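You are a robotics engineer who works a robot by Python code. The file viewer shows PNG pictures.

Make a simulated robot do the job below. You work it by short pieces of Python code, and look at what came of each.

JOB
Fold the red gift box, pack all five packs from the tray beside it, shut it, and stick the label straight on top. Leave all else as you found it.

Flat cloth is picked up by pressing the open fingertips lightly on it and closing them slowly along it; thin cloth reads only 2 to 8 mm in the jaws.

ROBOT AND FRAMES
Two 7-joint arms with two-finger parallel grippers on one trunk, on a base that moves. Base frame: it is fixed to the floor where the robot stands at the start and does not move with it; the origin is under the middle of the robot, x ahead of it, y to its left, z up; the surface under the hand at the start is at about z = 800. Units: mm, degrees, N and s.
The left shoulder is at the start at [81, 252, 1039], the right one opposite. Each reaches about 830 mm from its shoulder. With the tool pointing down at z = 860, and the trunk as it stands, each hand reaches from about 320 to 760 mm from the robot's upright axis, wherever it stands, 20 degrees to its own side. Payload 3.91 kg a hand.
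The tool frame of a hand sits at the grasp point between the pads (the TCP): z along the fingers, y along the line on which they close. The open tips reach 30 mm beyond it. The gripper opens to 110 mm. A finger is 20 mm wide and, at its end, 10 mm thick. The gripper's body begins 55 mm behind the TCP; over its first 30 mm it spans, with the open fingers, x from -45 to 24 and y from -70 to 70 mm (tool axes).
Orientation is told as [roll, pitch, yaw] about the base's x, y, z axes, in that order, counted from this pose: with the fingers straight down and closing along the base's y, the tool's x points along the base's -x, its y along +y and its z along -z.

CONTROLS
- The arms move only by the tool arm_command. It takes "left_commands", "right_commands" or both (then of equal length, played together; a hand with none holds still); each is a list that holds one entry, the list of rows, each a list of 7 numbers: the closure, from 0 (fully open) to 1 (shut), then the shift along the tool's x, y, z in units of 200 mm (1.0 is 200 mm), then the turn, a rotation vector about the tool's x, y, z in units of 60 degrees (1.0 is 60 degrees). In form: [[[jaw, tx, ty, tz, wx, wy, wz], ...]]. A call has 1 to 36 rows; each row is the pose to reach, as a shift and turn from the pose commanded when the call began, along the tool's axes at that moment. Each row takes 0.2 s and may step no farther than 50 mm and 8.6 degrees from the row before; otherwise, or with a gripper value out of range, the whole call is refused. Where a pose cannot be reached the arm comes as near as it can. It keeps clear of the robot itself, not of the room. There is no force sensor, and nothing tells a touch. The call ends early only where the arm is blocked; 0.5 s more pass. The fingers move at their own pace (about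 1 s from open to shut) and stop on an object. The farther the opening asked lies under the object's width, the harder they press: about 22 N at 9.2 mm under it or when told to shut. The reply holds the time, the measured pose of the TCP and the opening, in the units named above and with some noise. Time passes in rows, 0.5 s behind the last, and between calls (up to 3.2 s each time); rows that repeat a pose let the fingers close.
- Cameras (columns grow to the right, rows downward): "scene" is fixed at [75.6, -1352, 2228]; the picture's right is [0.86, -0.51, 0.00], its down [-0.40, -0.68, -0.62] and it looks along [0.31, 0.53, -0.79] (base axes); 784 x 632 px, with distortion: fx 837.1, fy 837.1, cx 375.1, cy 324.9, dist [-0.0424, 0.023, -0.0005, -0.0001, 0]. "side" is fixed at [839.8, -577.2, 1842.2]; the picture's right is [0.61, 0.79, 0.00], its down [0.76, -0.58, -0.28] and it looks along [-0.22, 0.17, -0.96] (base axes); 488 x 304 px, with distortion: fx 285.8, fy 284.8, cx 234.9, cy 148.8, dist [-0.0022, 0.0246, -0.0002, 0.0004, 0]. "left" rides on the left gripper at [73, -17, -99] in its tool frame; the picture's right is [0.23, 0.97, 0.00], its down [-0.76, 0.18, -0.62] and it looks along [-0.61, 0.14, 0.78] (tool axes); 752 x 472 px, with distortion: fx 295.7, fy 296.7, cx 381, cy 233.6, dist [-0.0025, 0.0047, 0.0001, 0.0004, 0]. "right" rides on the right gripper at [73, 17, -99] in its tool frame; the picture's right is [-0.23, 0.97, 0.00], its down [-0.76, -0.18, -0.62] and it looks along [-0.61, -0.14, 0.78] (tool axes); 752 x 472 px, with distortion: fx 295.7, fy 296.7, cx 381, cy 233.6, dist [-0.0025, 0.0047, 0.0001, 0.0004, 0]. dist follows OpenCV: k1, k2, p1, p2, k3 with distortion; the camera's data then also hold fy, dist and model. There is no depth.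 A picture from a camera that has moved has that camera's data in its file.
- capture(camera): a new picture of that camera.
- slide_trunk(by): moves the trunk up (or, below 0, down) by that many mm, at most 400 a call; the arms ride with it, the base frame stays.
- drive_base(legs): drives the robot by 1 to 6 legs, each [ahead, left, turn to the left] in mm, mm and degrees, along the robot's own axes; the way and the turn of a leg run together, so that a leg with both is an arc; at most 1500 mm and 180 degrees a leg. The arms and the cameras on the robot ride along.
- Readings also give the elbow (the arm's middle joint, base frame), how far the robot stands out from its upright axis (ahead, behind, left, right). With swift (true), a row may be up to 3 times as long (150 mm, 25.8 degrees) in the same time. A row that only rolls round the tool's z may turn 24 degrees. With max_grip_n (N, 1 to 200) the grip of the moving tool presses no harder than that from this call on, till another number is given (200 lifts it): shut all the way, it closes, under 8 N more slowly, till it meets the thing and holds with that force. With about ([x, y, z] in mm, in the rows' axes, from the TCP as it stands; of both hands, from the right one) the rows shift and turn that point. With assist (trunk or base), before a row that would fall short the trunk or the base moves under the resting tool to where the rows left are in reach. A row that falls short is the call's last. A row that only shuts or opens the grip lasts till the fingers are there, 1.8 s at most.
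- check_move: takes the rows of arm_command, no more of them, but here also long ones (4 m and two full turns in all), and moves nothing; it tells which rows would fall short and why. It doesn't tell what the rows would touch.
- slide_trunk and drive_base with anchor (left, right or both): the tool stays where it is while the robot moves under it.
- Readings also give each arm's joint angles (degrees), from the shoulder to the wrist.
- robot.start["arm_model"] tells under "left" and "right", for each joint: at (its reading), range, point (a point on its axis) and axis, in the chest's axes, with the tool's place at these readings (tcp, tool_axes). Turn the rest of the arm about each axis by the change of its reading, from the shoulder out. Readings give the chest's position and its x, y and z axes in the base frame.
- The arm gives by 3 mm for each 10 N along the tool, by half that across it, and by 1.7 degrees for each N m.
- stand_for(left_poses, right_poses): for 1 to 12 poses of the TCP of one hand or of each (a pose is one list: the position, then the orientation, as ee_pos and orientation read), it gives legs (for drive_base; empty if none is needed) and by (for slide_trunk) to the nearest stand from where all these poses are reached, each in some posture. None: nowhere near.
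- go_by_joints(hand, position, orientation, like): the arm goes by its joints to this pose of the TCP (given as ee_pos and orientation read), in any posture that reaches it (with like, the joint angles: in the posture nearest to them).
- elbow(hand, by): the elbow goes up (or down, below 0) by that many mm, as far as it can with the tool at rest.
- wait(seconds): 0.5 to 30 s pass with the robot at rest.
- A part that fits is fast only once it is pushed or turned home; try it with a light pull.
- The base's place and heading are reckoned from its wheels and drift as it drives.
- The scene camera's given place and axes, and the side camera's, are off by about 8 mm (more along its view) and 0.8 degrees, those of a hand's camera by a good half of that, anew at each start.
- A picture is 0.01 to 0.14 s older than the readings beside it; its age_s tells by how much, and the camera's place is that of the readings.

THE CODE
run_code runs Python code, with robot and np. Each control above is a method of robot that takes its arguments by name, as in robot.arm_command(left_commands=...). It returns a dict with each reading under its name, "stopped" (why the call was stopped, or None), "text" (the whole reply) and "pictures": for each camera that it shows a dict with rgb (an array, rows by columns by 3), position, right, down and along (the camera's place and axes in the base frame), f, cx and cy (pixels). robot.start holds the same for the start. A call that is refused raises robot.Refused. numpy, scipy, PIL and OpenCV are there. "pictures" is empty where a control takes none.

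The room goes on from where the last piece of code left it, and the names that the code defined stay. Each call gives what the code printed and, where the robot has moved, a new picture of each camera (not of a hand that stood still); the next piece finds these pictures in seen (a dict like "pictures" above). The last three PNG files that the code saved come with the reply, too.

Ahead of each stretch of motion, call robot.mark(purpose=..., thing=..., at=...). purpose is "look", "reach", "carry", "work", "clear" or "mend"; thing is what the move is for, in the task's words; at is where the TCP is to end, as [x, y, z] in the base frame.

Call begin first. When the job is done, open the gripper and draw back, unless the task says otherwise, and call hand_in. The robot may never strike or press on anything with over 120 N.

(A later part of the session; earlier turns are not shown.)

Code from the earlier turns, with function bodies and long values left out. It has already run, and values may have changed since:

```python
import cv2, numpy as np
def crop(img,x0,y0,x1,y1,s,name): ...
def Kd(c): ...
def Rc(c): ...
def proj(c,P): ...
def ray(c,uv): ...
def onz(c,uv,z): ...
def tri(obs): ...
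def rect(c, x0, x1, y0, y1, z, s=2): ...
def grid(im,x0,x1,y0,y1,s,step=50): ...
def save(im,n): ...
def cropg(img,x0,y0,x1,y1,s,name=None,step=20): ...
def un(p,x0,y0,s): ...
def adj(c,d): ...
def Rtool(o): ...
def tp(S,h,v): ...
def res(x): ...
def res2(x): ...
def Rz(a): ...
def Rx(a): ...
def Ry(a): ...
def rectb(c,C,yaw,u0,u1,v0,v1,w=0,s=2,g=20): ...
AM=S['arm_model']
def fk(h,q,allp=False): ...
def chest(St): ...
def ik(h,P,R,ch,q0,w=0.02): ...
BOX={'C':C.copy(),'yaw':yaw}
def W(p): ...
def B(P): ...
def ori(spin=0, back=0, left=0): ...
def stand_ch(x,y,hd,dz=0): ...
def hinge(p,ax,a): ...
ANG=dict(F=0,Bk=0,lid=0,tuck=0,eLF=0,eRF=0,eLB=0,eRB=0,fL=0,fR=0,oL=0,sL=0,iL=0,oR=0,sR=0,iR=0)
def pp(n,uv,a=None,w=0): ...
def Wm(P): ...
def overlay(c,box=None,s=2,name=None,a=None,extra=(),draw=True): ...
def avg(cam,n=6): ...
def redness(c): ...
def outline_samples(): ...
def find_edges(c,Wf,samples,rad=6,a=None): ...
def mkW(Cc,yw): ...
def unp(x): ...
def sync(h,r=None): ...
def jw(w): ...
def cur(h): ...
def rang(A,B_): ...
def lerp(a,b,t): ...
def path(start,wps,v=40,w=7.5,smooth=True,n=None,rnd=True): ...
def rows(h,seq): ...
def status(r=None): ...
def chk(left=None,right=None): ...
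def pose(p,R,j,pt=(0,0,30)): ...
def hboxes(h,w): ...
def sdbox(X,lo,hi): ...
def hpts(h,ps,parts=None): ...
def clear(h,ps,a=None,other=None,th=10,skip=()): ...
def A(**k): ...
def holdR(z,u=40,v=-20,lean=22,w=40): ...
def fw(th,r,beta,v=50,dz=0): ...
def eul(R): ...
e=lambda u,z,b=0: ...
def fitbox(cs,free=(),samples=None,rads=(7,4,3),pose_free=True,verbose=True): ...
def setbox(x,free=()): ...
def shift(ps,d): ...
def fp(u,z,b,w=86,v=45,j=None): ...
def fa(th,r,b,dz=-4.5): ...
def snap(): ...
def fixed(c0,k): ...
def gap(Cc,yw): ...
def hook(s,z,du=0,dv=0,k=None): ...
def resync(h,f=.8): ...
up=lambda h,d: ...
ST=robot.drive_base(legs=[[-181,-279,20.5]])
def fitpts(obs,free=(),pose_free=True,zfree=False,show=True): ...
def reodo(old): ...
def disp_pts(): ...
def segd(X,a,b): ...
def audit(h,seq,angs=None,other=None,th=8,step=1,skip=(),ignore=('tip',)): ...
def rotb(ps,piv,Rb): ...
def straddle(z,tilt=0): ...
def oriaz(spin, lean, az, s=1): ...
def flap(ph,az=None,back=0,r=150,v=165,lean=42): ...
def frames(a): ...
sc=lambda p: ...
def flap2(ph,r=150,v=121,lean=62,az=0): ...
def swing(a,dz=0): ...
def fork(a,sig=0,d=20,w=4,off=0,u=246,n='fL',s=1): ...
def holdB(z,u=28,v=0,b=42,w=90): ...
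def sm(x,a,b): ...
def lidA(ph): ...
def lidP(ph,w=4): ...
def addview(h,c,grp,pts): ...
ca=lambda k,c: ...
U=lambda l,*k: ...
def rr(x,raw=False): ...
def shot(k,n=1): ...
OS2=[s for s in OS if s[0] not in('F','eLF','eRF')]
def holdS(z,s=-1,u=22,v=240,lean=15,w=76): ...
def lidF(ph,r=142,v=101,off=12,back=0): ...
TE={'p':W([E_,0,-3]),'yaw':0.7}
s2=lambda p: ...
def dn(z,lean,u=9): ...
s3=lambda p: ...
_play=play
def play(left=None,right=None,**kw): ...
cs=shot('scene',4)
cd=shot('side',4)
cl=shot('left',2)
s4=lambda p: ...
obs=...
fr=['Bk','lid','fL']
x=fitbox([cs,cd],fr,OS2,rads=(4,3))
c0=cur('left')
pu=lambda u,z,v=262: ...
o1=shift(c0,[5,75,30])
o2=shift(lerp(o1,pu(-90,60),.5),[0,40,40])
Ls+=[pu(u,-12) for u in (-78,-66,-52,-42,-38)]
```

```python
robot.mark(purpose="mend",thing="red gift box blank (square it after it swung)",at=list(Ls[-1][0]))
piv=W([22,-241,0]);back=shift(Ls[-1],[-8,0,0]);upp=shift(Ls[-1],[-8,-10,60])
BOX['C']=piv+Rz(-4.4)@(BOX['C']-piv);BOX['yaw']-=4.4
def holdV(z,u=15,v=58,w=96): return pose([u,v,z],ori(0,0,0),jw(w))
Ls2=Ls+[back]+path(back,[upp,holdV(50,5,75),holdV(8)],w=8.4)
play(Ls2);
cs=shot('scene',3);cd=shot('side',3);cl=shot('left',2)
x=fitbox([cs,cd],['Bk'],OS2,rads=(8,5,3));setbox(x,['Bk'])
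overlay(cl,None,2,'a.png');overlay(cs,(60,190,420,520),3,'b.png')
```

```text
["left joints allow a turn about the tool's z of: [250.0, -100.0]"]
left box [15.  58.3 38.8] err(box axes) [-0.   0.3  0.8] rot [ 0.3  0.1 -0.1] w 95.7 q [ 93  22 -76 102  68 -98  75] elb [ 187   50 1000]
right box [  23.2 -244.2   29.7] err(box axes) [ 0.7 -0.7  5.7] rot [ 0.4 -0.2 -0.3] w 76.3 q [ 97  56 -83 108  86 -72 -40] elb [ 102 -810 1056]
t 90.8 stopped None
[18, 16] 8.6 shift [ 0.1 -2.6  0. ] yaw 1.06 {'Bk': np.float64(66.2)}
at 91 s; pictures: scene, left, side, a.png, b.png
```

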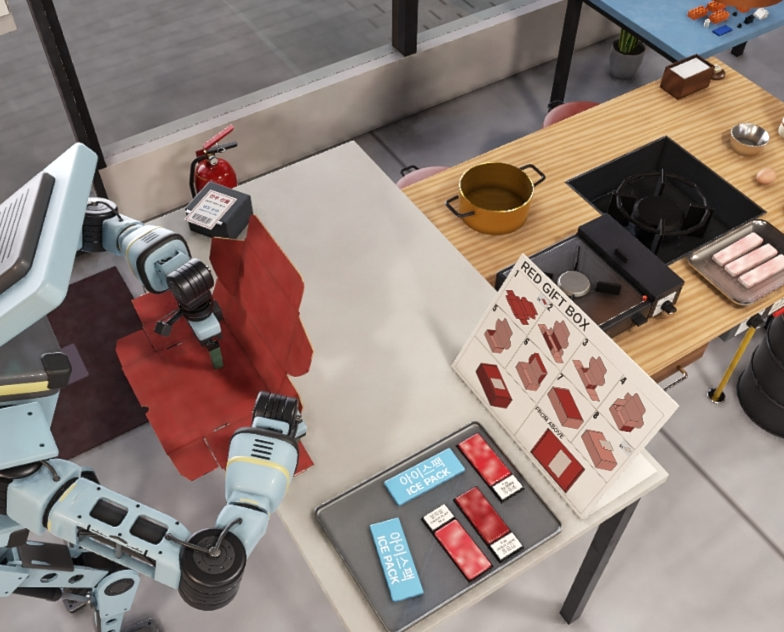

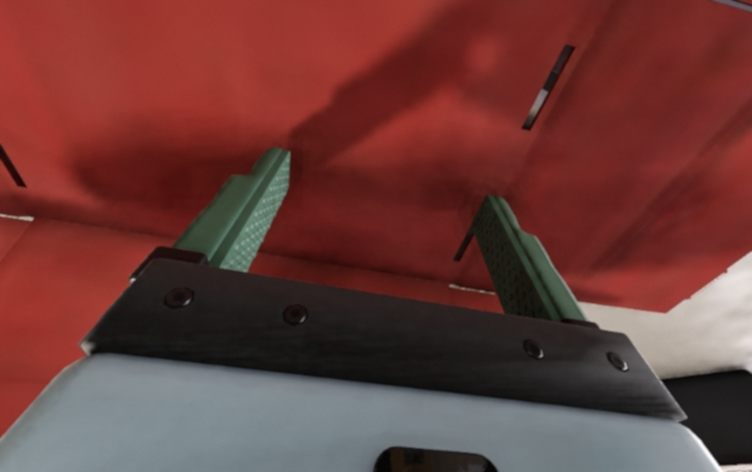

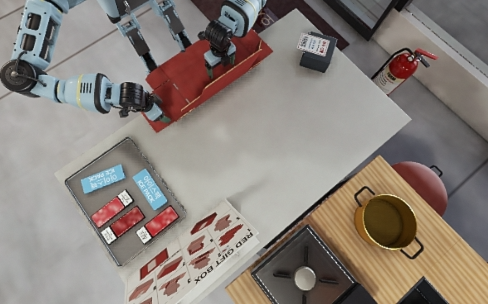

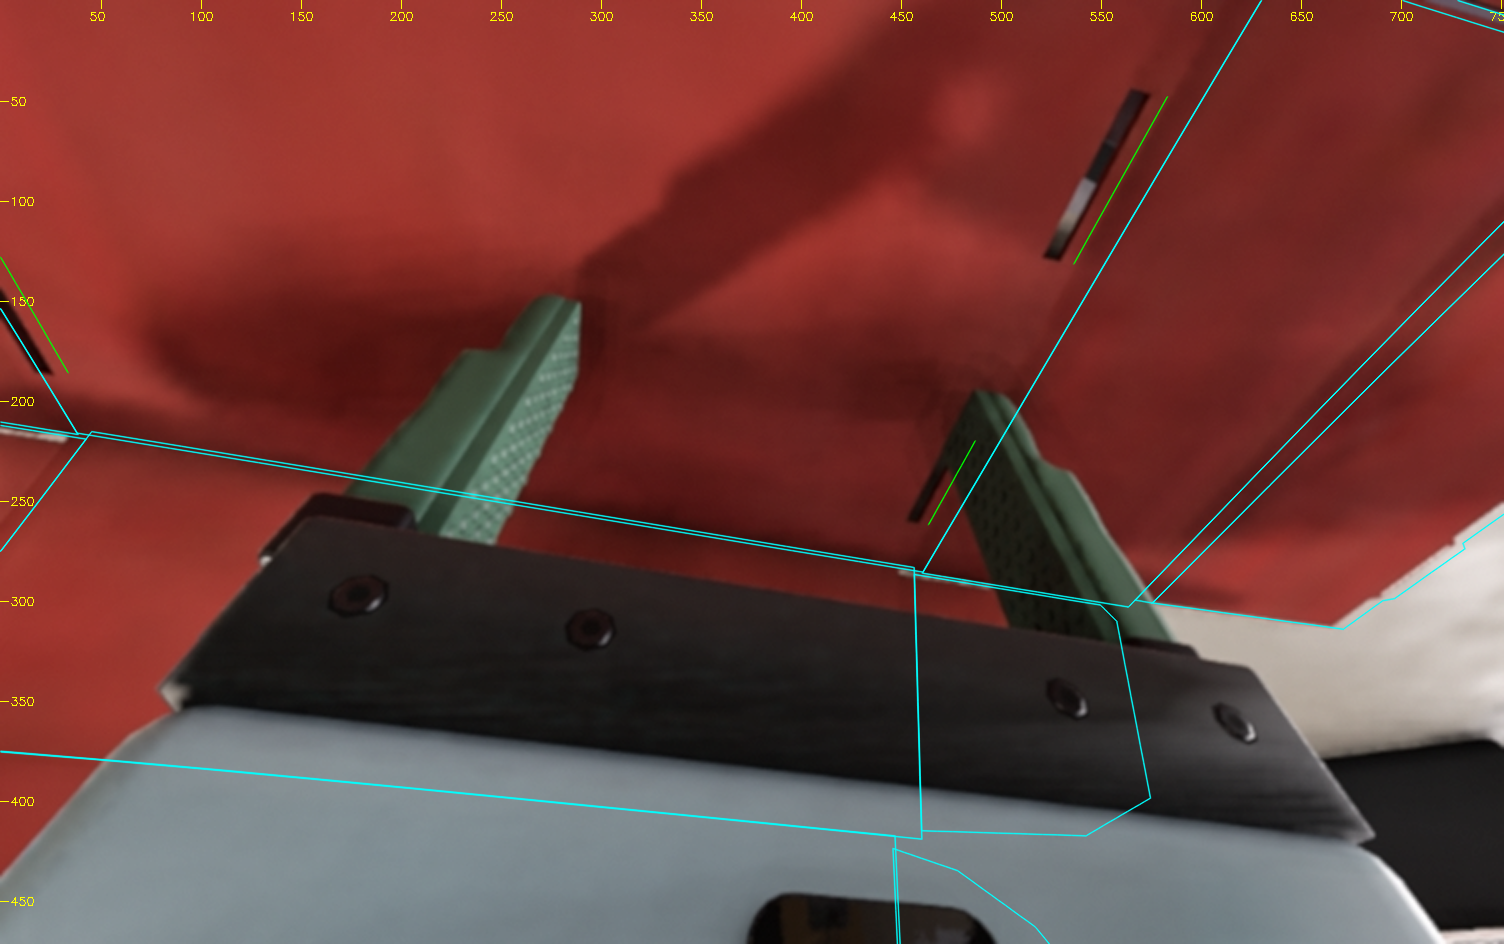

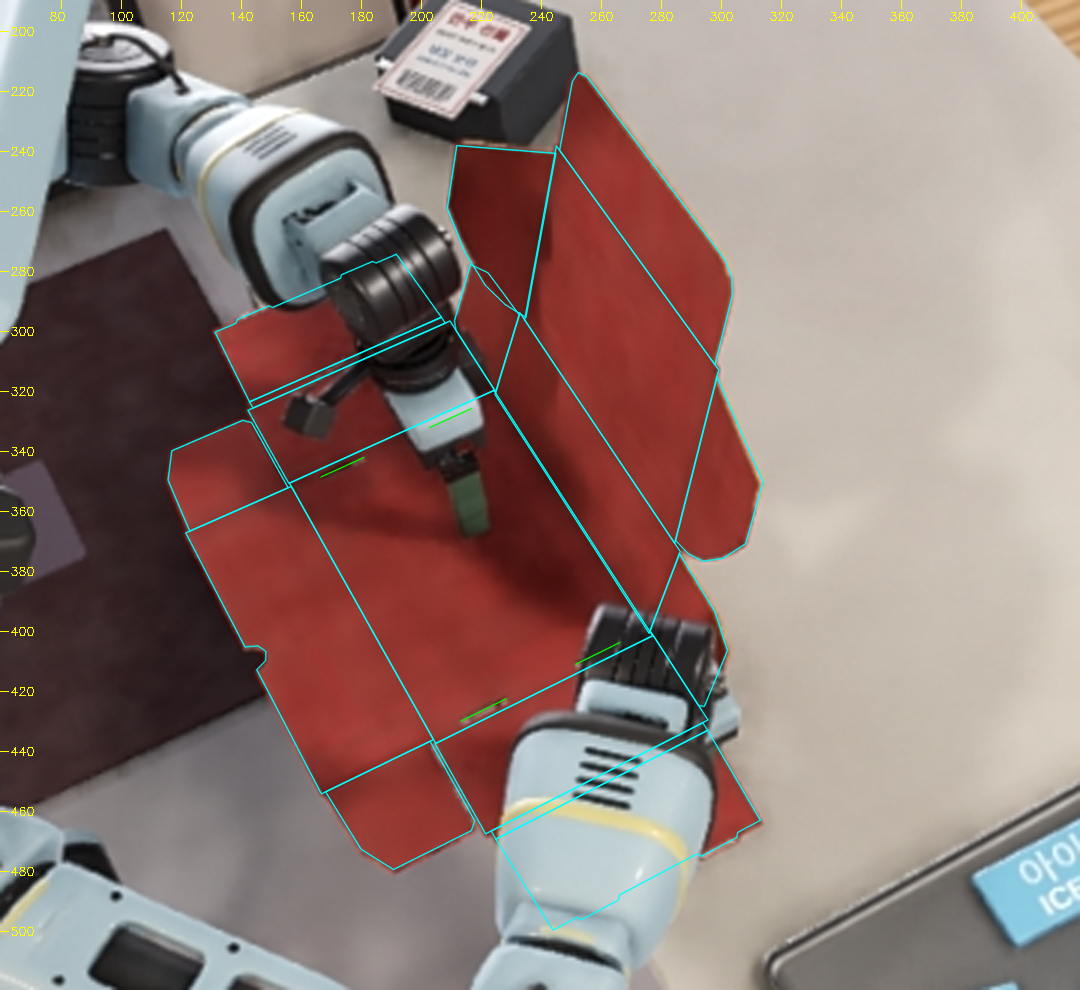

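```python
u2=lambda p:un(p,0,0,2)
old=dict(BOX)
x=fitpts([(cl,'base',(-60,121.5),u2((1140,92))),(cl,'base',(-26,121.5),u2((1052,258))),(cl,'base',(60,121.5),u2((914,521))),(cl,'base',(60,-121.5),u2((46,373))),(cl,'iL',(75,294),u2((1333,626)))])
setbox(x);dR,dt=reodo(dict(old,C=old['C']+[0,-1.5,0]));print(BOX)
E_=float(B(TE['p'])[0]);print(E_)
def fwR(th,r=62,b=35,v=-75):
    t=np.radians(th);return pose([-81.5-r*np.cos(t),v,-1.5+r*np.sin(t)],ori(0,b,-10),1,(-10,0,30))
hl=shift(cur('left'),[0,0,-15.5])
ths=[-32,-15,0,30,60,90,115,130]
audit('right',[fwR(t,b=35-15*sm(t,70,130)) for t in ths],[A(F=max(0,t+(14 if t<50 else 3))) for t in ths],hl,ignore=('zz',))
print(clear('left',hl,A(F=135),th=20))
```

```text
shift [ 0.8 -5.4  0. ] yaw 1.31 dz 0.0 {} res [0.7 0.5 0.6 0.5 0.2]
{'C': array([ 284.43, -302.49,  803.96]), 'yaw': np.float64(1.3089678754418799)}
-29.91461897382288
0 ik 0.0 1 elz 838 {'fin+:F': -4.5, 'fin-:F': -3.1, 'zmin': -47.4, 'fore': 101}
1 ik 13.9 0 elz 806 {'tip+:F': -2.9, 'fin+:F': 1.4, 'tip-:F': -2.4, 'fin-:F': -0.7, 'zmin': -30.6, 'fore': 142}
2 ik 30.6 0 elz 820 {'tip+:F': -2.0, 'fin+:F': 1.2, 'tip-:F': -0.9, 'fin-:F': -0.4, 'zmin': -14.5, 'fore': 152}
3 ik 49.4 0 elz 818 {'zmin': 16.5, 'fore': 154}
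4 ik 44.0 0 elz 813 {'tip+:F': 3.1, 'tip-:F': 3.6, 'zmin': 39.2, 'fore': 148}
5 ik 12.8 0 elz 813 {'tip+:F': 3.3, 'tip-:F': 3.2, 'zmin': 48.6, 'fore': 144}
6 ik 21.1 0 elz 824 {'tip+:F': 3.2, 'tip-:F': 2.3, 'zmin': 45.5, 'fore': 138}
7 ik 24.6 0 elz 825 {'tip+:F': 3.1, 'tip-:F': 1.7, 'zmin': 37.5, 'fore': 139}
{'tip+:base': -2.6, 'tip-:base': -3.6, 'tip+:oL': 4.6, 'zmin': -7.5}
at 91 s; pictures: none, as the robot has not moved
```

```python
import types
names=[k for k,v in globals().items() if isinstance(v,types.FunctionType)]
print(names)
print(BOX,ANG,E_,TE)
print(cur('left'));print(cur('right'))
print(ST.keys() if isinstance(ST,dict) else ST)
```

```text
['crop', 'Kd', 'Rc', 'proj', 'ray', 'onz', 'tri', 'avg', 'rect', 'grid', 'save', 'cropg', 'least_squares', 'un', 'adj', 'Rtool', 'tp', 'res', 'res2', 'Rz', 'Rx', 'Ry', 'rectb', 'fk', 'chest', 'ik', 'W', 'B', 'ori', 'stand_ch', 'e', 'hinge', 'frames', 'pp', 'Wm', 'shot', 'overlay', 'map_coordinates', 'redness', 'outline_samples', 'find_edges', 'mkW', 'unp', 'rr', 'sync', 'jw', 'cur', 'rang', 'lerp', 'path', 'rows', 'status', 'play', 'chk', 'pose', 'hboxes', 'sdbox', 'hpts', 'clear', 'A', 'holdR', 'fw', 'eul', 'fitbox', 'setbox', 'shift', 'fp', 'fa', 'snap', 'fixed', 'gap', 'hook', 'resync', 'up', 'fitpts', 'reodo', 'disp_pts', 'segd', 'audit', 'rotb', 'straddle', 'oriaz', 'flap', '_frames', 'sc', 'flap2', 'swing', 'fork', 'holdB', 'sm', 'lidA', 'lidP', 'addview', 'ca', 'U', '_shot', 'holdS', 'lidF', 's2', 'dn', 's3', '_play', 's4', 'pu', 'holdV', 'u2', 'fwR']
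crop (img, x0, y0, x1, y1, s, name)
Kd (c)
Rc (c)
proj (c, P)
ray (c, uv)
onz (c, uv, z)
tri (obs)
avg (cam, n=6)
rect (c, x0, x1, y0, y1, z, s=2)
grid (im, x0, x1, y0, y1, s, step=50)
save (im, n)
cropg (img, x0, y0, x1, y1, s, name=None, step=20)
least_squares (fun, x0, jac='2-point', bounds=(-inf, inf), method='trf', ftol=1e-08, xtol=1e-08, gtol=1e-08, x_scale=None, loss='linear', f_scale=1.0, diff_step=None, tr_solver=None, tr_options=None, jac_sparsity=None, max_nfev=None, verbose=0, args=(), kwargs=None, callback=None, workers=None)
un (p, x0, y0, s)
adj (c, d)
Rtool (o)
tp (S, h, v)
res (x)
res2 (x)
Rz (a)
Rx (a)
Ry (a)
rectb (c, C, yaw, u0, u1, v0, v1, w=0, s=2, g=20)
fk (h, q, allp=False)
chest (St)
ik (h, P, R, ch, q0, w=0.02)
W (p)
B (P)
ori (spin=0, back=0, left=0)
stand_ch (x, y, hd, dz=0)
hinge (p, ax, a)
frames (a)
pp (n, uv, a=None, w=0)
Wm (P)
shot (k, n=1)
overlay (c, box=None, s=2, name=None, a=None, extra=(), draw=True)
map_coordinates (input, coordinates, output=None, order=3, mode='constant', cval=0.0, prefilter=True)
redness (c)
outline_samples ()
find_edges (c, Wf, samples, rad=6, a=None)
mkW (Cc, yw)
unp (x)
rr (x, raw=False)
sync (h, r=None)
jw (w)
cur (h)
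rang (A, B_)
lerp (a, b, t)
path (start, wps, v=40, w=7.5, smooth=True, n=None, rnd=True)
rows (h, seq)
status (r=None)
chk (left=None, right=None)
pose (p, R, j, pt=(0, 0, 30))
hboxes (h, w)
sdbox (X, lo, hi)
hpts (h, ps, parts=None)
clear (h, ps, a=None, other=None, th=10, skip=())
A (**k)
holdR (z, u=40, v=-20, lean=22, w=40)
fw (th, r, beta, v=50, dz=0)
eul (R)
fitbox (cs, free=(), samples=None, rads=(7, 4, 3), pose_free=True, verbose=True)
setbox (x, free=())
shift (ps, d)
fp (u, z, b, w=86, v=45, j=None)
fa (th, r, b, dz=-4.5)
snap ()
fixed (c0, k)
gap (Cc, yw)
hook (s, z, du=0, dv=0, k=None)
resync (h, f=0.8)
up (h, d)
fitpts (obs, free=(), pose_free=True, zfree=False, show=True)
reodo (old)
disp_pts ()
segd (X, a, b)
audit (h, seq, angs=None, other=None, th=8, step=1, skip=(), ignore=('tip',))
rotb (ps, piv, Rb)
straddle (z, tilt=0)
oriaz (spin, lean, az, s=1)
flap (ph, az=None, back=0, r=150, v=165, lean=42)
_frames (a)
sc (p)
flap2 (ph, r=150, v=121, lean=62, az=0)
swing (a, dz=0)
fork (a, sig=0, d=20, w=4, off=0, u=246, n='fL', s=1)
holdB (z, u=28, v=0, b=42, w=90)
sm (x, a, b)
lidA (ph)
lidP (ph, w=4)
addview (h, c, grp, pts)
ca (k, c)
U (l, *k)
_shot (k, n=1)
holdS (z, s=-1, u=22, v=240, lean=15, w=76)
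lidF (ph, r=142, v=101, off=12, back=0)
s2 (p)
dn (z, lean, u=9)
s3 (p)
_play (left=None, right=None, **kw)
s4 (p)
pu (u, z, v=262)
holdV (z, u=15, v=58, w=96)
u2 (p)
fwR (th, r=62, b=35, v=-75)
{'C': array([ 284.43, -302.49,  803.96]), 'yaw': np.float64(1.3089678754418799)} {'F': 1, 'Bk': np.float64(66.17435068525367), 'lid': np.float64(6.268529326678753), 'tuck': 0, 'eLF': 0, 'eRF': 0, 'eLB': 0, 'eRB': 0, 'fL': np.float64(40.119179878198295), 'fR': 0, 'oL': 0, 'sL': 0, 'iL': 0, 'oR': 0, 'sR': 0, 'iR': 0, 'tilt': 0} -29.91461897382288 {'p': array([ 254.44, -299.56,  800.96]), 'yaw': 0.7}
(array([ 297.45, -236.28,  841.96]), array([[-1.  , -0.02,  0.  ],
       [-0.02,  1.  ,  0.  ],
       [ 0.  ,  0.  , -1.  ]]), np.float64(0.12727272727272732))
(array([ 309.84, -537.57,  828.03]), array([[ 0.  , -1.  , -0.  ],
       [-0.97, -0.  ,  0.26],
       [-0.26,  0.  , -0.97]]), 0.3090909090909091)
dict_keys(['stopped', 'text', 'time', 'left_ee_pos', 'left_orientation', 'left_width', 'left_joint angles', 'left_elbow', 'right_ee_pos', 'right_orientation', 'right_width', 'right_joint angles', 'right_elbow', "left joints allow a turn about the tool's z of", 'trunk travel left (down, up)', 'robot x, y, heading', 'stands out', 'chest position', 'chest axes', 'pictures'])
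at 91 s; pictures: none, as the robot has not moved
```

```python
cs={k:shot(k,3) for k in ['scene','side','left','right']}
overlay(cs['scene'],(330,60,784,420),3,'a.png')
overlay(cs['side'],None,3,'b.png')
from PIL import Image
Image.fromarray(np.vstack([cs['left']['rgb'],cs['right']['rgb']]).astype(np.uint8)).save('c.png')
print(ST['text'])
```

```text
time: 90.8
left_ee_pos: [297.4, -236.0, 842.8]
left_orientation: [0.3, 0.1, 0.8]
left_width: 95.7
left_joint angles: [92.6, 22.3, -75.9, 101.5, 68.2, -98.4, 75.1]
left_elbow: [186.8, 50.1, 1000.5]
right_ee_pos: [310.6, -538.3, 833.7]
right_orientation: [-0.2, -15.4, 89.8]
right_width: 76.3
right_joint angles: [97.1, 55.6, -82.9, 107.7, 85.7, -72.0, -39.5]
right_elbow: [102.5, -810.2, 1055.8]
left joints allow a turn about the tool's z of: [250.0, -100.0]
trunk travel left (down, up): [-391.0, 123.0]
robot x, y, heading: [-166.8, -303.7, 0.5]
stands out: [533.0, 295.0, 417.0, 580.0]
chest position: [-120.2, -302.1, 1135.7]
chest axes: [[0.8861, 0.0052, -0.4634], [-0.0061, 1.0, -0.0003], [0.4634, 0.0031, 0.8862]]
at 91 s; pictures: a.png, b.png, c.png
```

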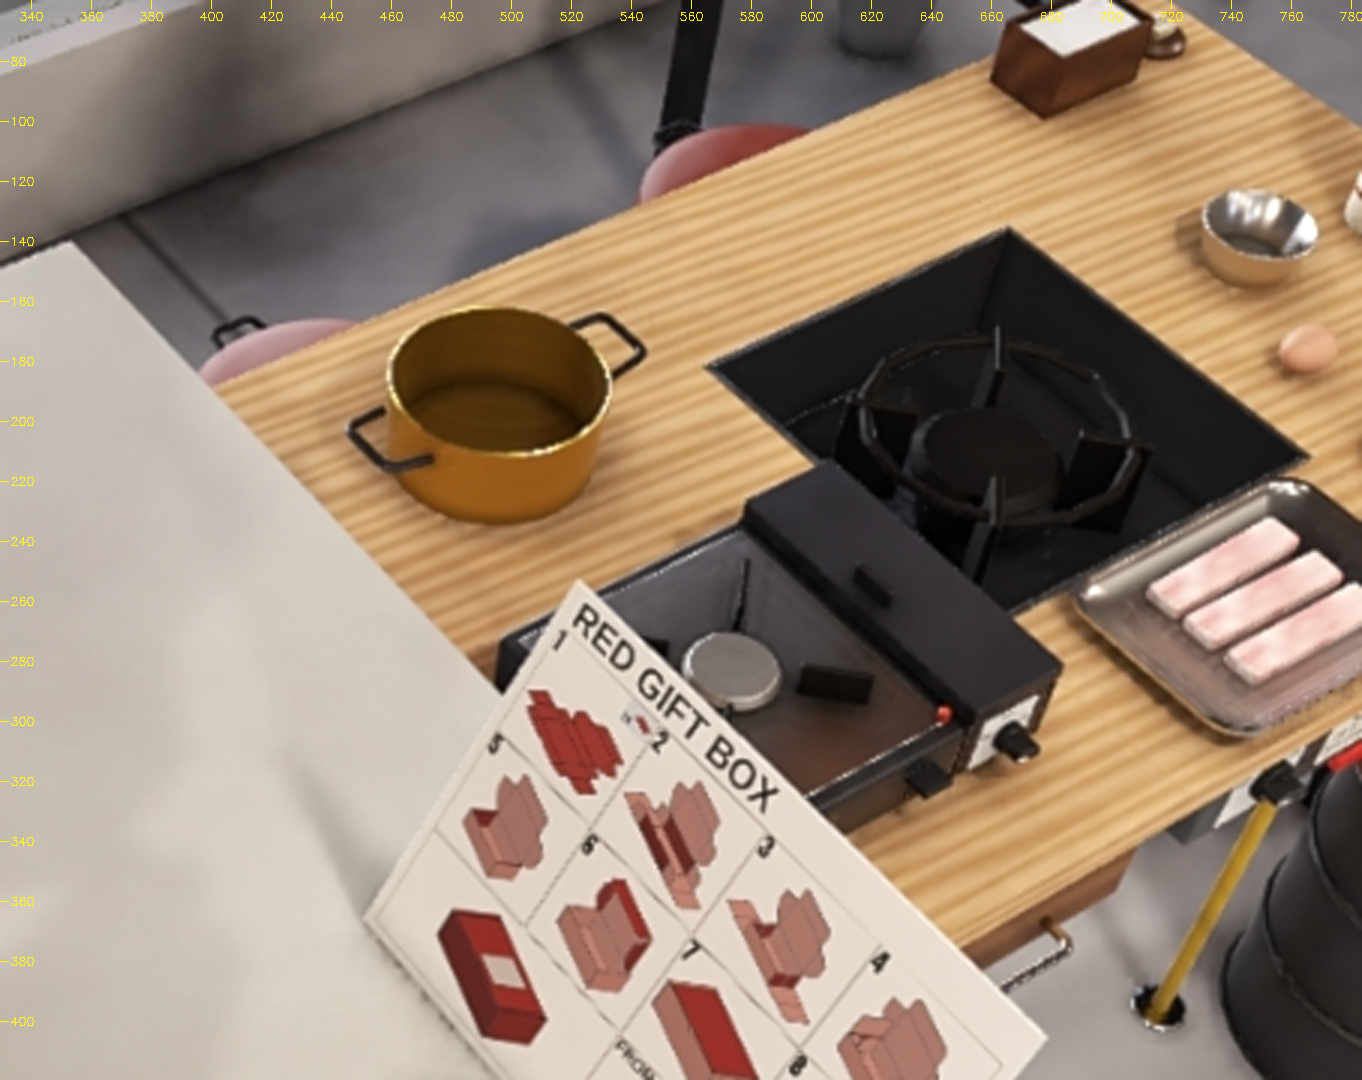

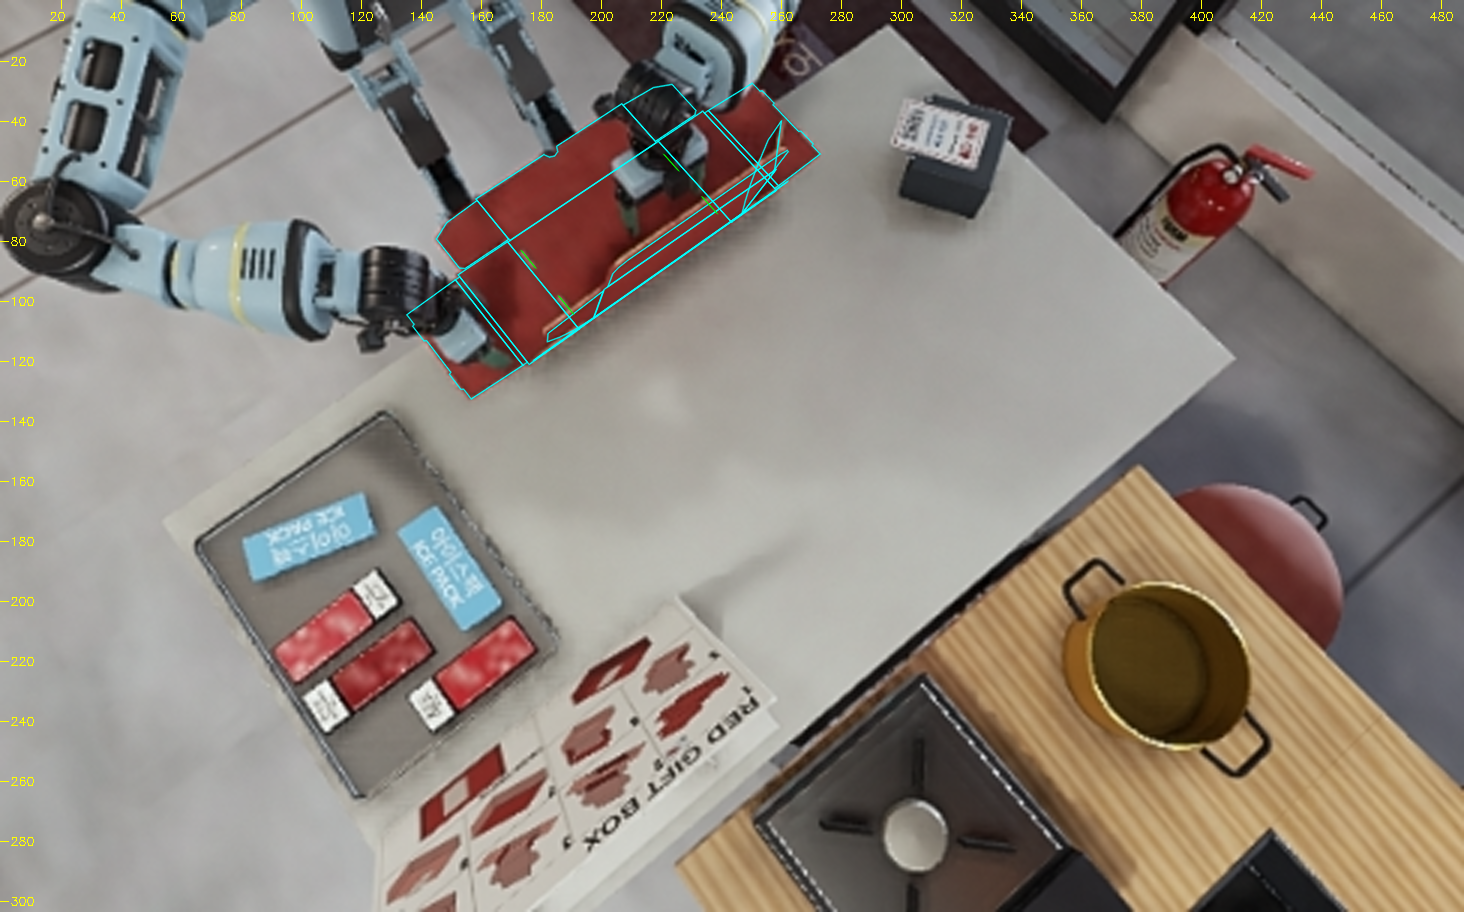

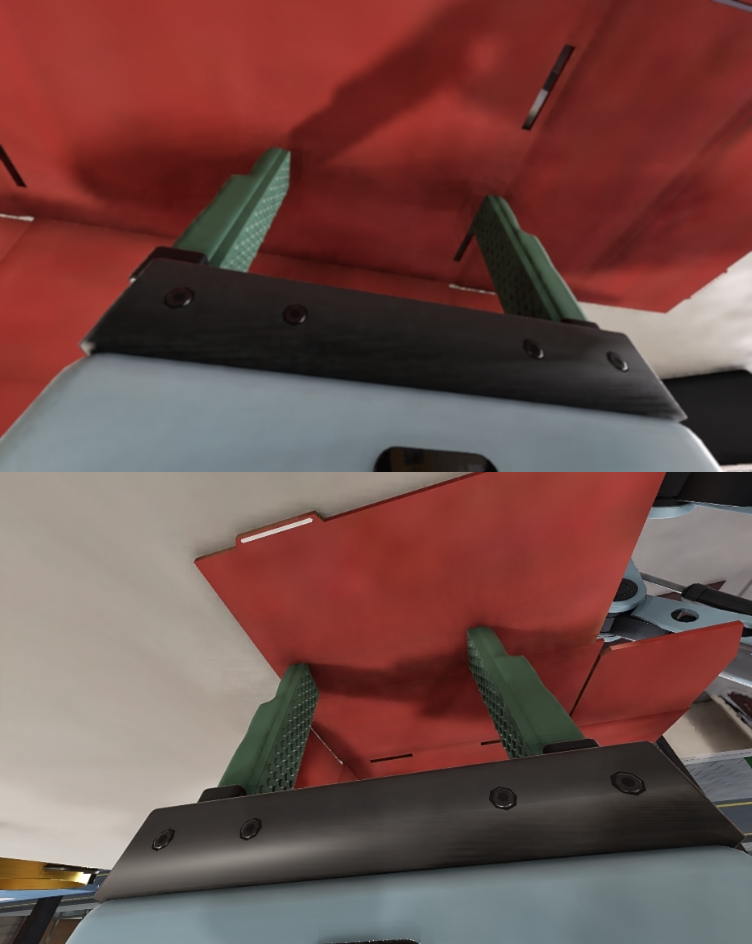

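```python
print({h:AM[h]['range'] for h in AM if h in('left','right')})
_=overlay(cs['scene'],(0,100,480,560),3,'a.png')
```

```text
{'left': [[-66.0, 170.0], [-23.0, 147.0], [-147.0, 147.0], [2.0, 144.0], [-164.0, 164.0], [-115.0, 115.0], [-172.0, 172.0]], 'right': [[-66.0, 170.0], [-23.0, 147.0], [-147.0, 147.0], [2.0, 144.0], [-164.0, 164.0], [-115.0, 115.0], [-172.0, 172.0]]}
at 91 s; pictures: a.png
```

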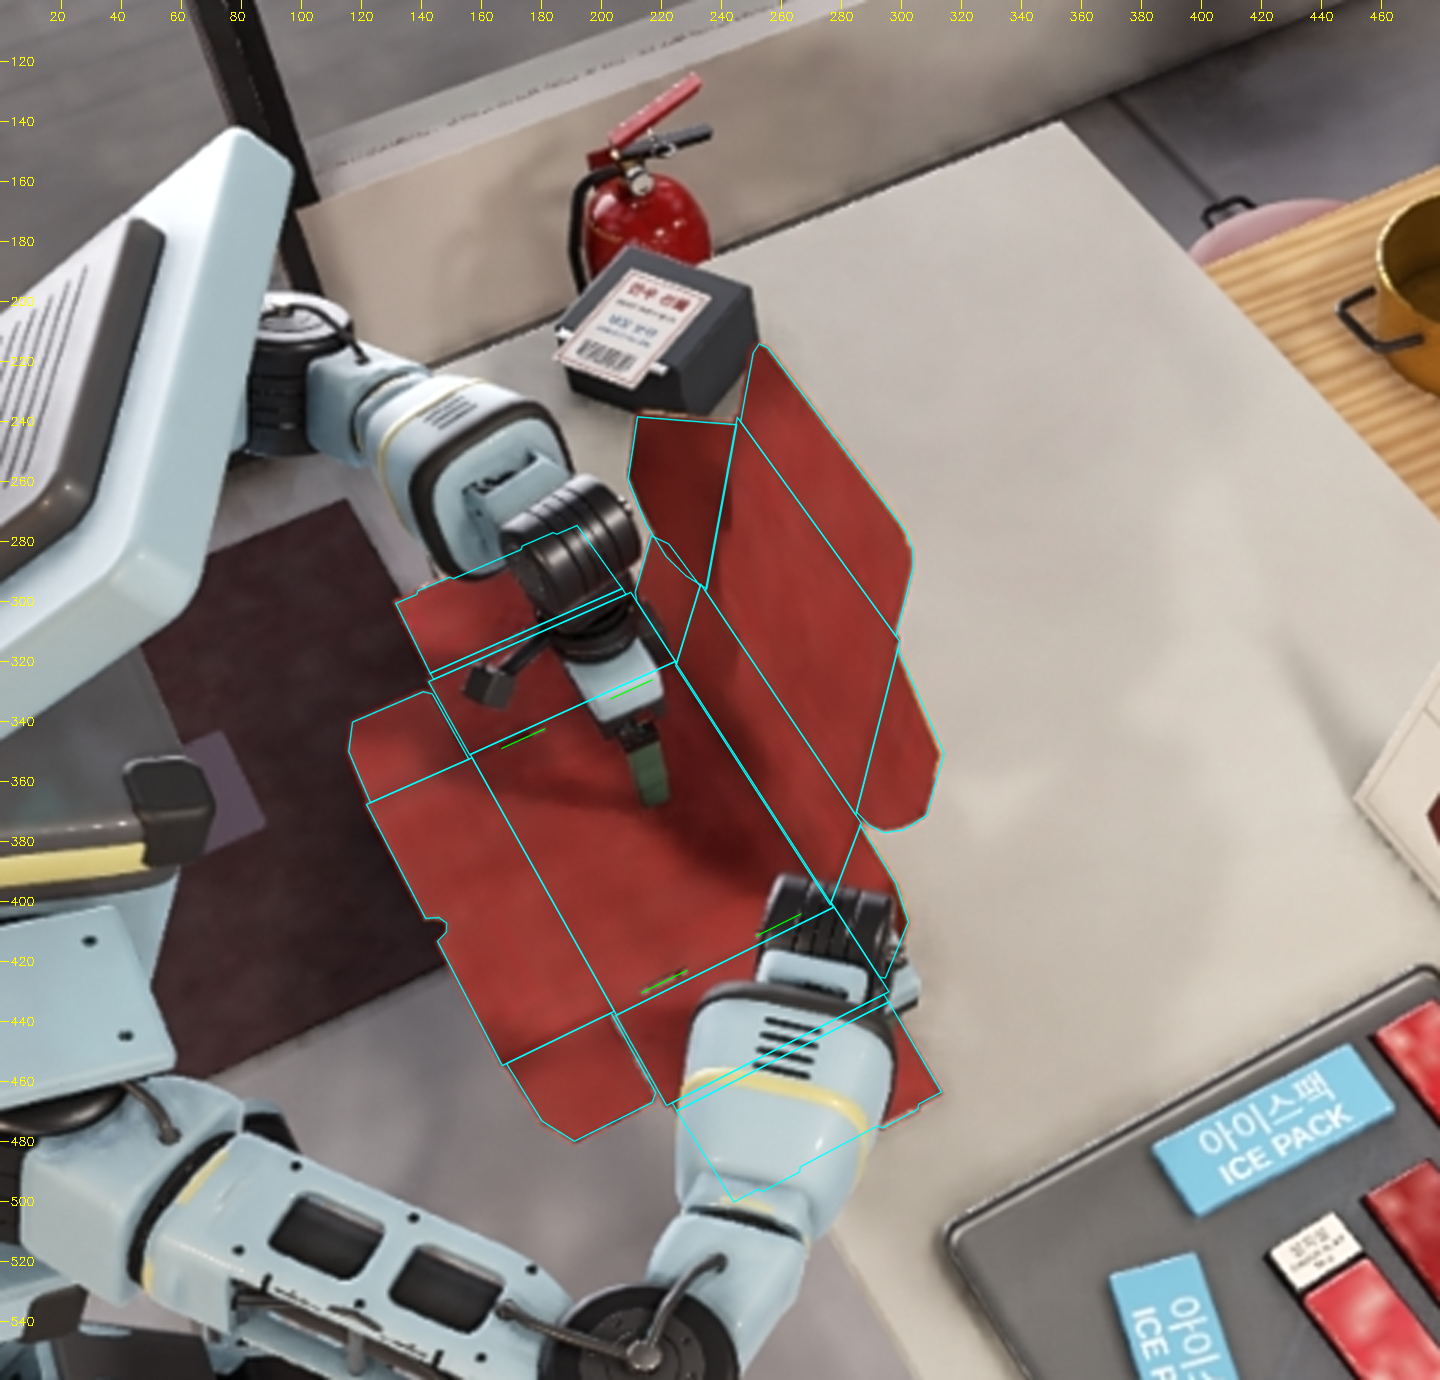

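```python
hl=shift(cur('left'),[0,0,-15.5])
def fw2(th,b=30,v=-40,lf=-15,d=22,n=0,spin=0,r0=80.5):
    # contact of finger's -x face with the wall's edge until flush, then tip corner on the outer face
    R=ori(spin,b,lf);t=np.radians(th);bb=np.radians(b)
    if th<=90-b: tip=np.array([-81.5-r0*np.cos(t)-1.5*np.sin(t),-1.5+r0*np.sin(t)-1.5*np.cos(t)])+d*np.array([np.sin(bb),-np.cos(bb)])
    else: r=r0-d;tip=np.array([-81.5-r*np.cos(t)-1.5*np.sin(t),-1.5+r*np.sin(t)-1.5*np.cos(t)])
    tip=tip+n*np.array([np.cos(bb),np.sin(bb)])
    return pose([tip[0],v,tip[1]],R,1,(-10,0,30))
q=ST['right_joint angles'];ch=chest(ST)
for b,v,lf,spin in [(30,-40,-15,0),(30,-40,-25,0),(25,-40,-15,0),(30,-75,-10,0),(30,-30,-20,20),(30,-30,-20,-20)]:
    print('---',b,v,lf,spin)
    qq=q
    for th in [0,45,90,132]:
        ps=fw2(th,b,v,lf,spin=spin)
        for t in np.linspace(0.2,1,5) if th==0 else [1]:
            p2=lerp(cur('right'),ps,t);qq,e_,mg,el=ik('right',p2[0],p2[1],ch,qq)
        c=clear('right',ps,A(F=th),hl,5)
        print(th,round(e_,1),round(mg),np.round(qq).astype(int),np.round(el),{k:v for k,v in c.items() if 'HAND' in k or not k.startswith(('tip','fin'))})
```

```text
--- 30 -40 -15 0
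0 0.0 0 [  81   27 -105  144   12  -99  115] [ 143. -677.  934.] {'zmin': -34.3}
45 25.2 0 [ 105   22 -110  144   31  -94  131] [ 209. -652. 1049.] {'zmin': 23.1}
90 1.1 1 [ 110   27 -104  143   38  -88  123] [ 206. -676. 1075.] {'zmin': 44.8}
132 0.2 8 [ 105   30 -100  136   37  -83  114] [ 194. -694. 1053.] {'body:HAND': 22.1, 'zmin': 30.7}
--- 30 -40 -25 0
0 12.1 0 [ 52  36 -81 144   0 -87  94] [  22. -724.  866.] {'zmin': -35.3}
45 45.0 0 [ 75  35 -87 144  16 -93 107] [ 114. -717.  929.] {'zmin': 22.0}
90 13.2 0 [ 86  36 -86 144  28 -87 109] [ 146. -724.  979.] {'zmin': 43.7}
132 0.3 5 [ 86  37 -85 139  29 -80 104] [ 143. -731.  982.] {'zmin': 29.7}
--- 25 -40 -15 0
0 0.0 0 [  86   27 -105  144   20  -94  118] [ 158. -680.  957.] {'zmin': -33.7}
45 19.6 0 [ 104   25 -105  144   37  -91  126] [ 202. -669. 1045.] {'zmin': 23.7}
90 0.8 2 [ 109   29 -100  142   45  -84  118] [ 200. -688. 1073.] {'zmin': 46.2}
132 0.1 9 [106  31 -98 135  44 -80 110] [ 193. -700. 1061.] {'body:HAND': 22.0, 'zmin': 32.2}
--- 30 -75 -10 0
0 16.7 0 [  91   28 -114  144   16  -99  122] [ 168. -685.  978.] {'zmin': -33.6}
45 43.8 0 [ 109   26 -113  144   34  -95  130] [ 207. -671. 1070.] {'zmin': 23.7}
90 11.9 0 [ 112   31 -106  144   40  -89  121] [ 198. -698. 1090.] {'zmin': 45.4}
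132 0.3 5 [ 108   34 -103  139   39  -85  112] [ 188. -713. 1071.] {'zmin': 31.4}
--- 30 -30 -20 20
0 1.2 0 [ 62  31 -90 144   3 -95  81] [  72. -699.  880.] {'zmin': -34.8}
45 29.4 0 [  99   26 -106  144   25  -93  106] [ 191. -674. 1017.] {'zmin': 22.5}
90 1.2 0 [ 103   30 -101  144   33  -86  101] [ 192. -693. 1047.] {'zmin': 44.2}
132 0.2 7 [102  32 -99 137  34 -79  94] [ 185. -705. 1042.] {'body:HAND': 24.2, 'zmin': 30.2}
--- 30 -30 -20 -20
0 0.0 0 [ 51  29 -80 144   0 -97 110] [  26. -687.  848.] {'zmin': -33.4}
45 24.6 0 [ 88  27 -97 144  23 -98 137] [ 167. -676.  969.] {'zmin': 24.0}
90 1.1 1 [ 92  29 -90 143  32 -92 132] [ 176. -689.  997.] {'zmin': 45.7}
132 0.2 8 [ 90  31 -87 136  32 -86 125] [ 166. -701.  988.] {'body:HAND': 17.6, 'zmin': 31.7}
at 91 s; pictures: none, as the robot has not moved
```

```python
robot.mark(purpose='reach',thing='front wall of the box',at=[float(x) for x in np.round(cur('right')[0]+[0,0,100])])
ST=robot.slide_trunk(by=100,anchor='left')
print(ST['text'])
old={h:cur(h) for h in ['left','right']}
sync('left');sync('right');status()
print((cur('left')[0]-old['left'][0]).round(1),(cur('right')[0]-old['right'][0]).round(1))
```

```text
time: 93.0
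left_ee_pos: [296.9, -237.5, 838.5]
left_orientation: [0.2, 0.3, 0.8]
left_width: 95.7
left_joint angles: [74.9, 17.9, -86.0, 81.7, 64.4, -81.9, 65.2]
left_elbow: [143.3, 26.3, 1084.5]
right_ee_pos: [309.4, -536.6, 926.5]
right_orientation: [0.1, -15.0, 90.1]
right_width: 76.4
right_joint angles: [66.5, 46.4, -60.8, 96.6, 77.1, -83.6, -47.0]
right_elbow: [68.6, -777.6, 1106.8]
trunk travel left (down, up): [-491.0, 23.0]
robot x, y, heading: [-166.8, -303.7, 0.5]
stands out: [531.0, 280.0, 393.0, 554.0]
chest position: [-163.3, -303.3, 1242.1]
chest axes: [[0.975, 0.0059, -0.2221], [-0.0061, 1.0, -0.0001], [0.2221, 0.0014, 0.975]]
left box [14.  64.7 34.5] err(box axes) [0. 0. 0.] rot [0. 0. 0.] w 95.7 q [ 75  18 -86  82  64 -82  65] elb [ 143   26 1084]
right box [  19.6 -234.6  122.5] err(box axes) [0. 0. 0.] rot [0. 0. 0.] w 76.4 q [ 66  46 -61  97  77 -84 -47] elb [  69 -778 1107]
t 93.0 stopped None
[-0.5 -1.2 -3.5] [-0.4  1.  98.5]
at 93 s; pictures: scene, right, side
```

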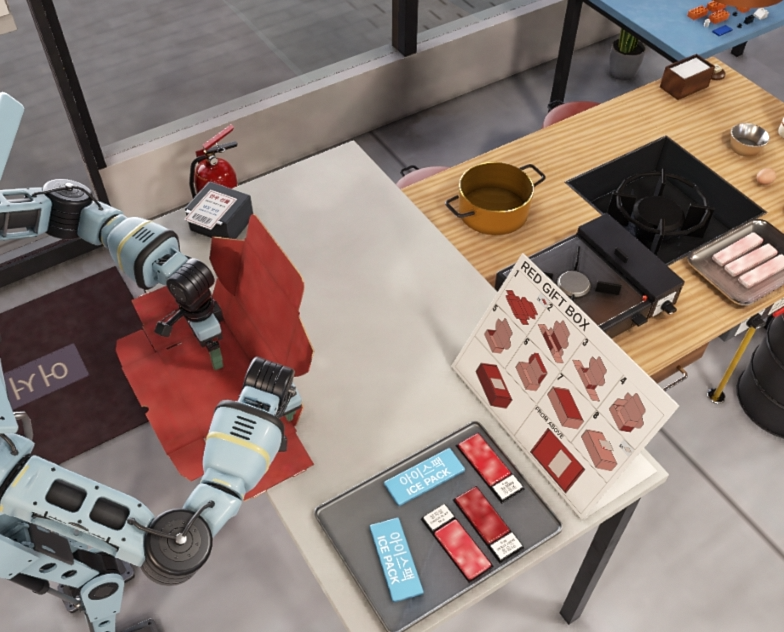

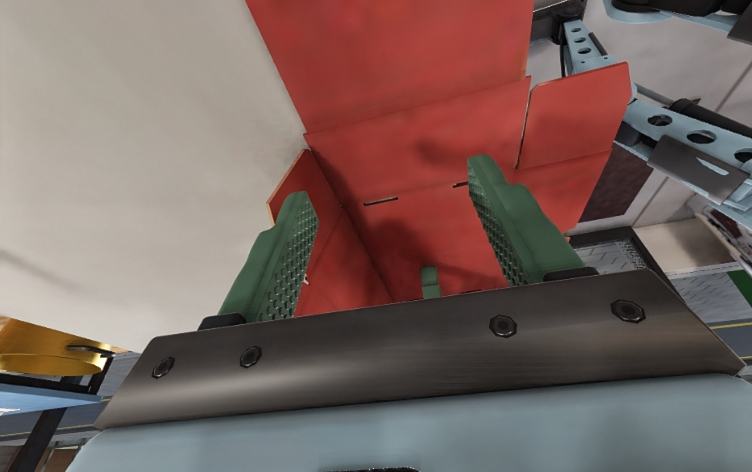

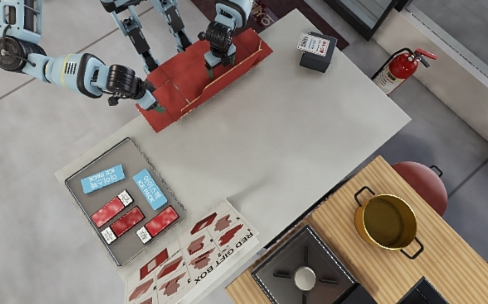

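```python
cs={k:shot(k,3) for k in ['scene','side','left','right']}
overlay(cs['left'],(0,0,752,330),2,'a.png');overlay(cs['right'],(150,0,700,330),2,'b.png')
hl=holdV(-8.5,15,58)
q=ST['right_joint angles'];ch=chest(ST)
for b,v,lf,spin in [(30,-40,-15,0),(30,-35,-20,0)]:
    print('---',b,v,lf,spin)
    qq=q
    for th in [0,45,90,132]:
        ps=fw2(th,b,v,lf,spin=spin)
        for t in np.linspace(0.2,1,5) if th==0 else [1]:
            p2=lerp(cur('right'),ps,t);qq,e_,mg,el=ik('right',p2[0],p2[1],ch,qq)
        c=clear('right',ps,A(F=th),hl,5)
        print(th,round(e_,1),round(mg),np.round(qq).astype(int),np.round(el),{k:v for k,v in c.items() if 'HAND' in k or not k.startswith(('tip','fin'))})
```

```text
--- 30 -40 -15 0
0 0.0 20 [ 19  27 -64 124  -6 -77  73] [ -97. -682.  932.] {'zmin': -34.3}
45 0.0 14 [ 24  25 -61 130   0 -87  70] [ -69. -672.  933.] {'zmin': 23.1}
90 0.0 17 [ 33  25 -60 127   9 -88  71] [ -21. -670.  949.] {'zmin': 44.8}
132 0.0 25 [ 36  24 -59 119  12 -83  68] [  -4. -666.  954.] {'body:HAND': 14.3, 'zmin': 30.7}
--- 30 -35 -20 0
0 0.0 20 [ 16  28 -61 124  -5 -71  73] [-112. -686.  932.] {'zmin': -34.9}
45 0.0 14 [ 21  26 -58 130   2 -81  70] [ -83. -678.  933.] {'zmin': 22.5}
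90 0.0 17 [ 28  24 -55 127   9 -83  68] [ -45. -668.  939.] {'zmin': 44.2}
132 0.0 25 [ 31  23 -53 119  12 -78  66] [ -26. -663.  944.] {'body:HAND': 17.3, 'zmin': 30.2}
at 93 s; pictures: a.png, b.png
```

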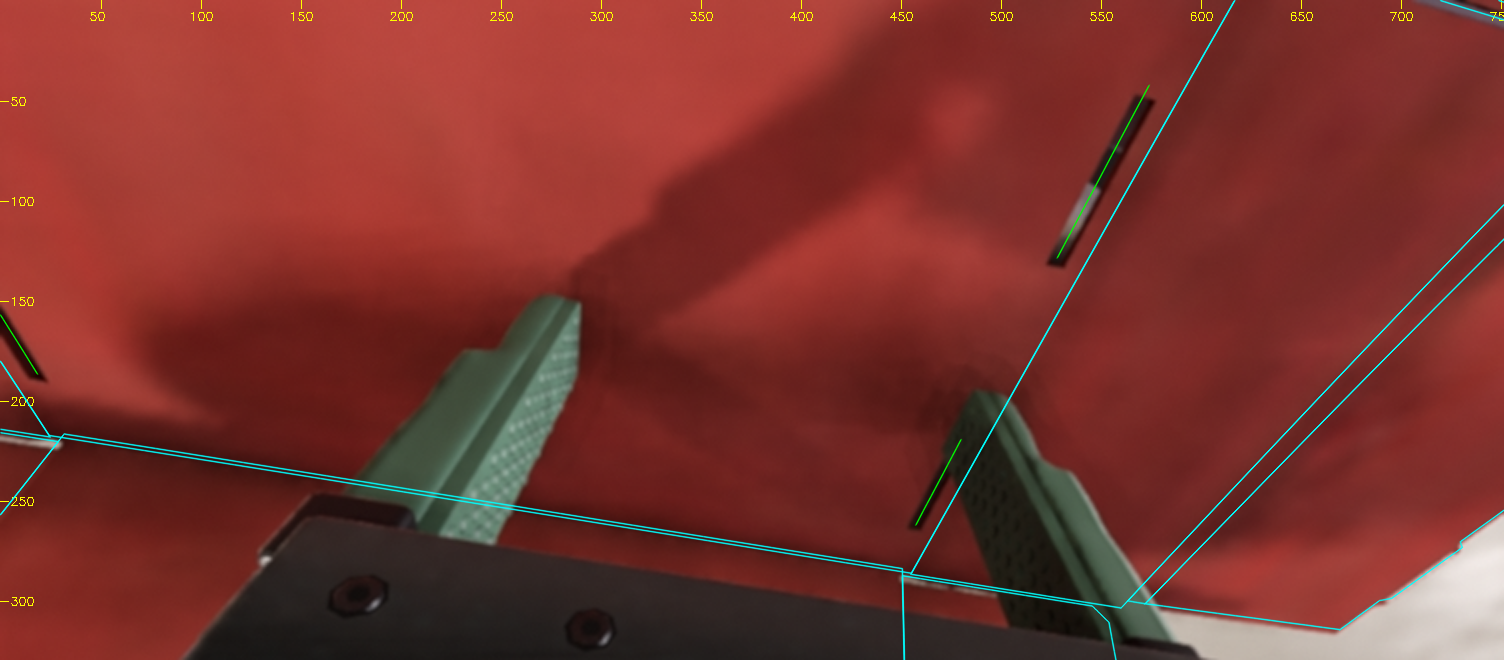

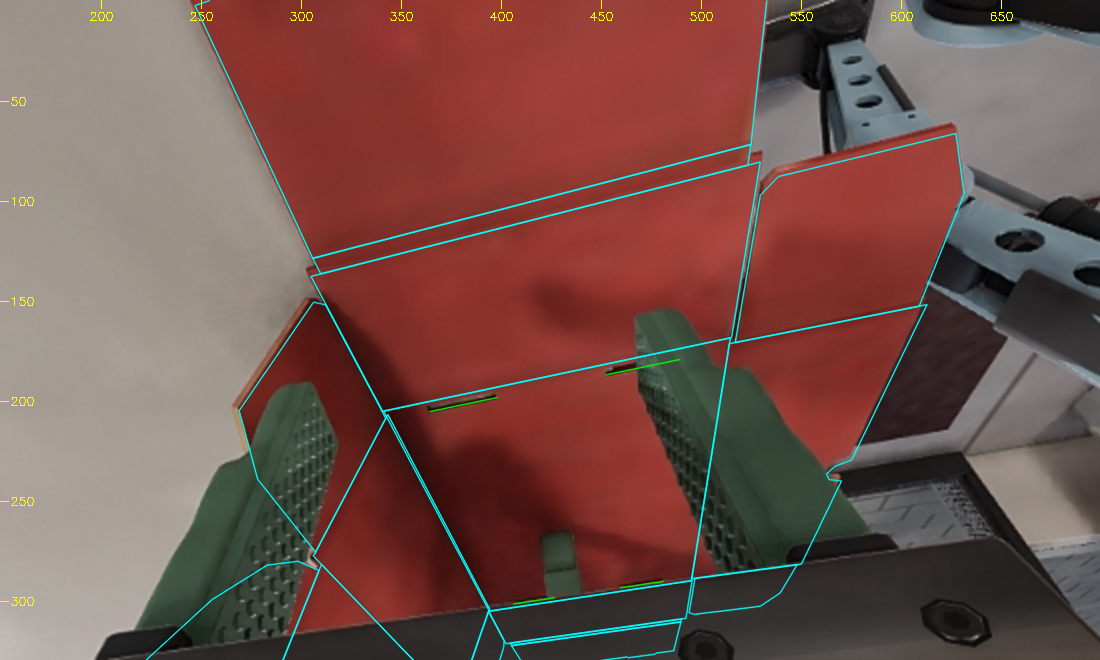

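```python
f=lambda th,**k: fw2(th,30,-36,-20,**{'d':21,'n':.5,**k})
pre=f(0,d=33,n=-8)
w2=shift(f(0,d=0,n=-22),[0,-6,12]);w1=lerp(cur('right'),w2,.6);w1=shift(w1,[-8,-8,25])
sR=path(cur('right'),[w1,w2,pre],v=42,w=8.2)
ths=[0,6,13,21,30,40,50,60,70]
sR2=[f(t) for t in ths]
sL=path(cur('left'),[holdV(3,15,58),holdV(-8.5,15,58)],v=6)
audit('right',sR+sR2,[ANG]*len(sR)+[A(F=t) for t in ths],hl,th=8,step=2,ignore=('xx',))
chk(sL,sR+sR2)
```

```text
0 ik 0.0 37 elz 1113 {'zmin': 87.6, 'fore': 220}
2 ik 0.0 33 elz 1103 {'zmin': 76.2, 'fore': 230}
4 ik 0.0 23 elz 1089 {'zmin': 64.8, 'fore': 222}
6 ik 0.0 15 elz 1065 {'zmin': 52.1, 'fore': 213}
8 ik 0.1 10 elz 1025 {'zmin': 32.1, 'fore': 189}
10 ik 0.1 11 elz 978 {'zmin': 6.3, 'fore': 171}
12 ik 0.0 19 elz 943 {'zmin': -36.5, 'fore': 148}
14 ik 0.0 20 elz 942 {'tip+:F': -0.4, 'fin+:F': 3.4, 'tip-:F': 1.1, 'fin-:F': 2.6, 'zmin': -33.8, 'fore': 143}
16 ik 0.0 17 elz 942 {'tip+:F': -0.1, 'fin+:F': 3.7, 'tip-:F': 1.4, 'fin-:F': 2.9, 'zmin': -15.6, 'fore': 140}
18 ik 0.0 15 elz 943 {'tip+:F': 0.2, 'fin+:F': 4.1, 'tip-:F': 1.7, 'fin-:F': 3.3, 'zmin': 6.7, 'fore': 137}
20 ik 0.0 13 elz 946 {'tip+:F': 0.4, 'fin+:F': 4.6, 'tip-:F': 1.9, 'fin-:F': 3.7, 'zmin': 28.4, 'fore': 134}
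22 ik 0.0 14 elz 951 {'tip+:F': 0.8, 'fin+:F': 7.5, 'tip-:F': 1.9, 'fin-:F': 7.3, 'zmin': 41.3, 'fore': 134}
23 rows: every row is in reach
at 93 s; pictures: scene, side
```

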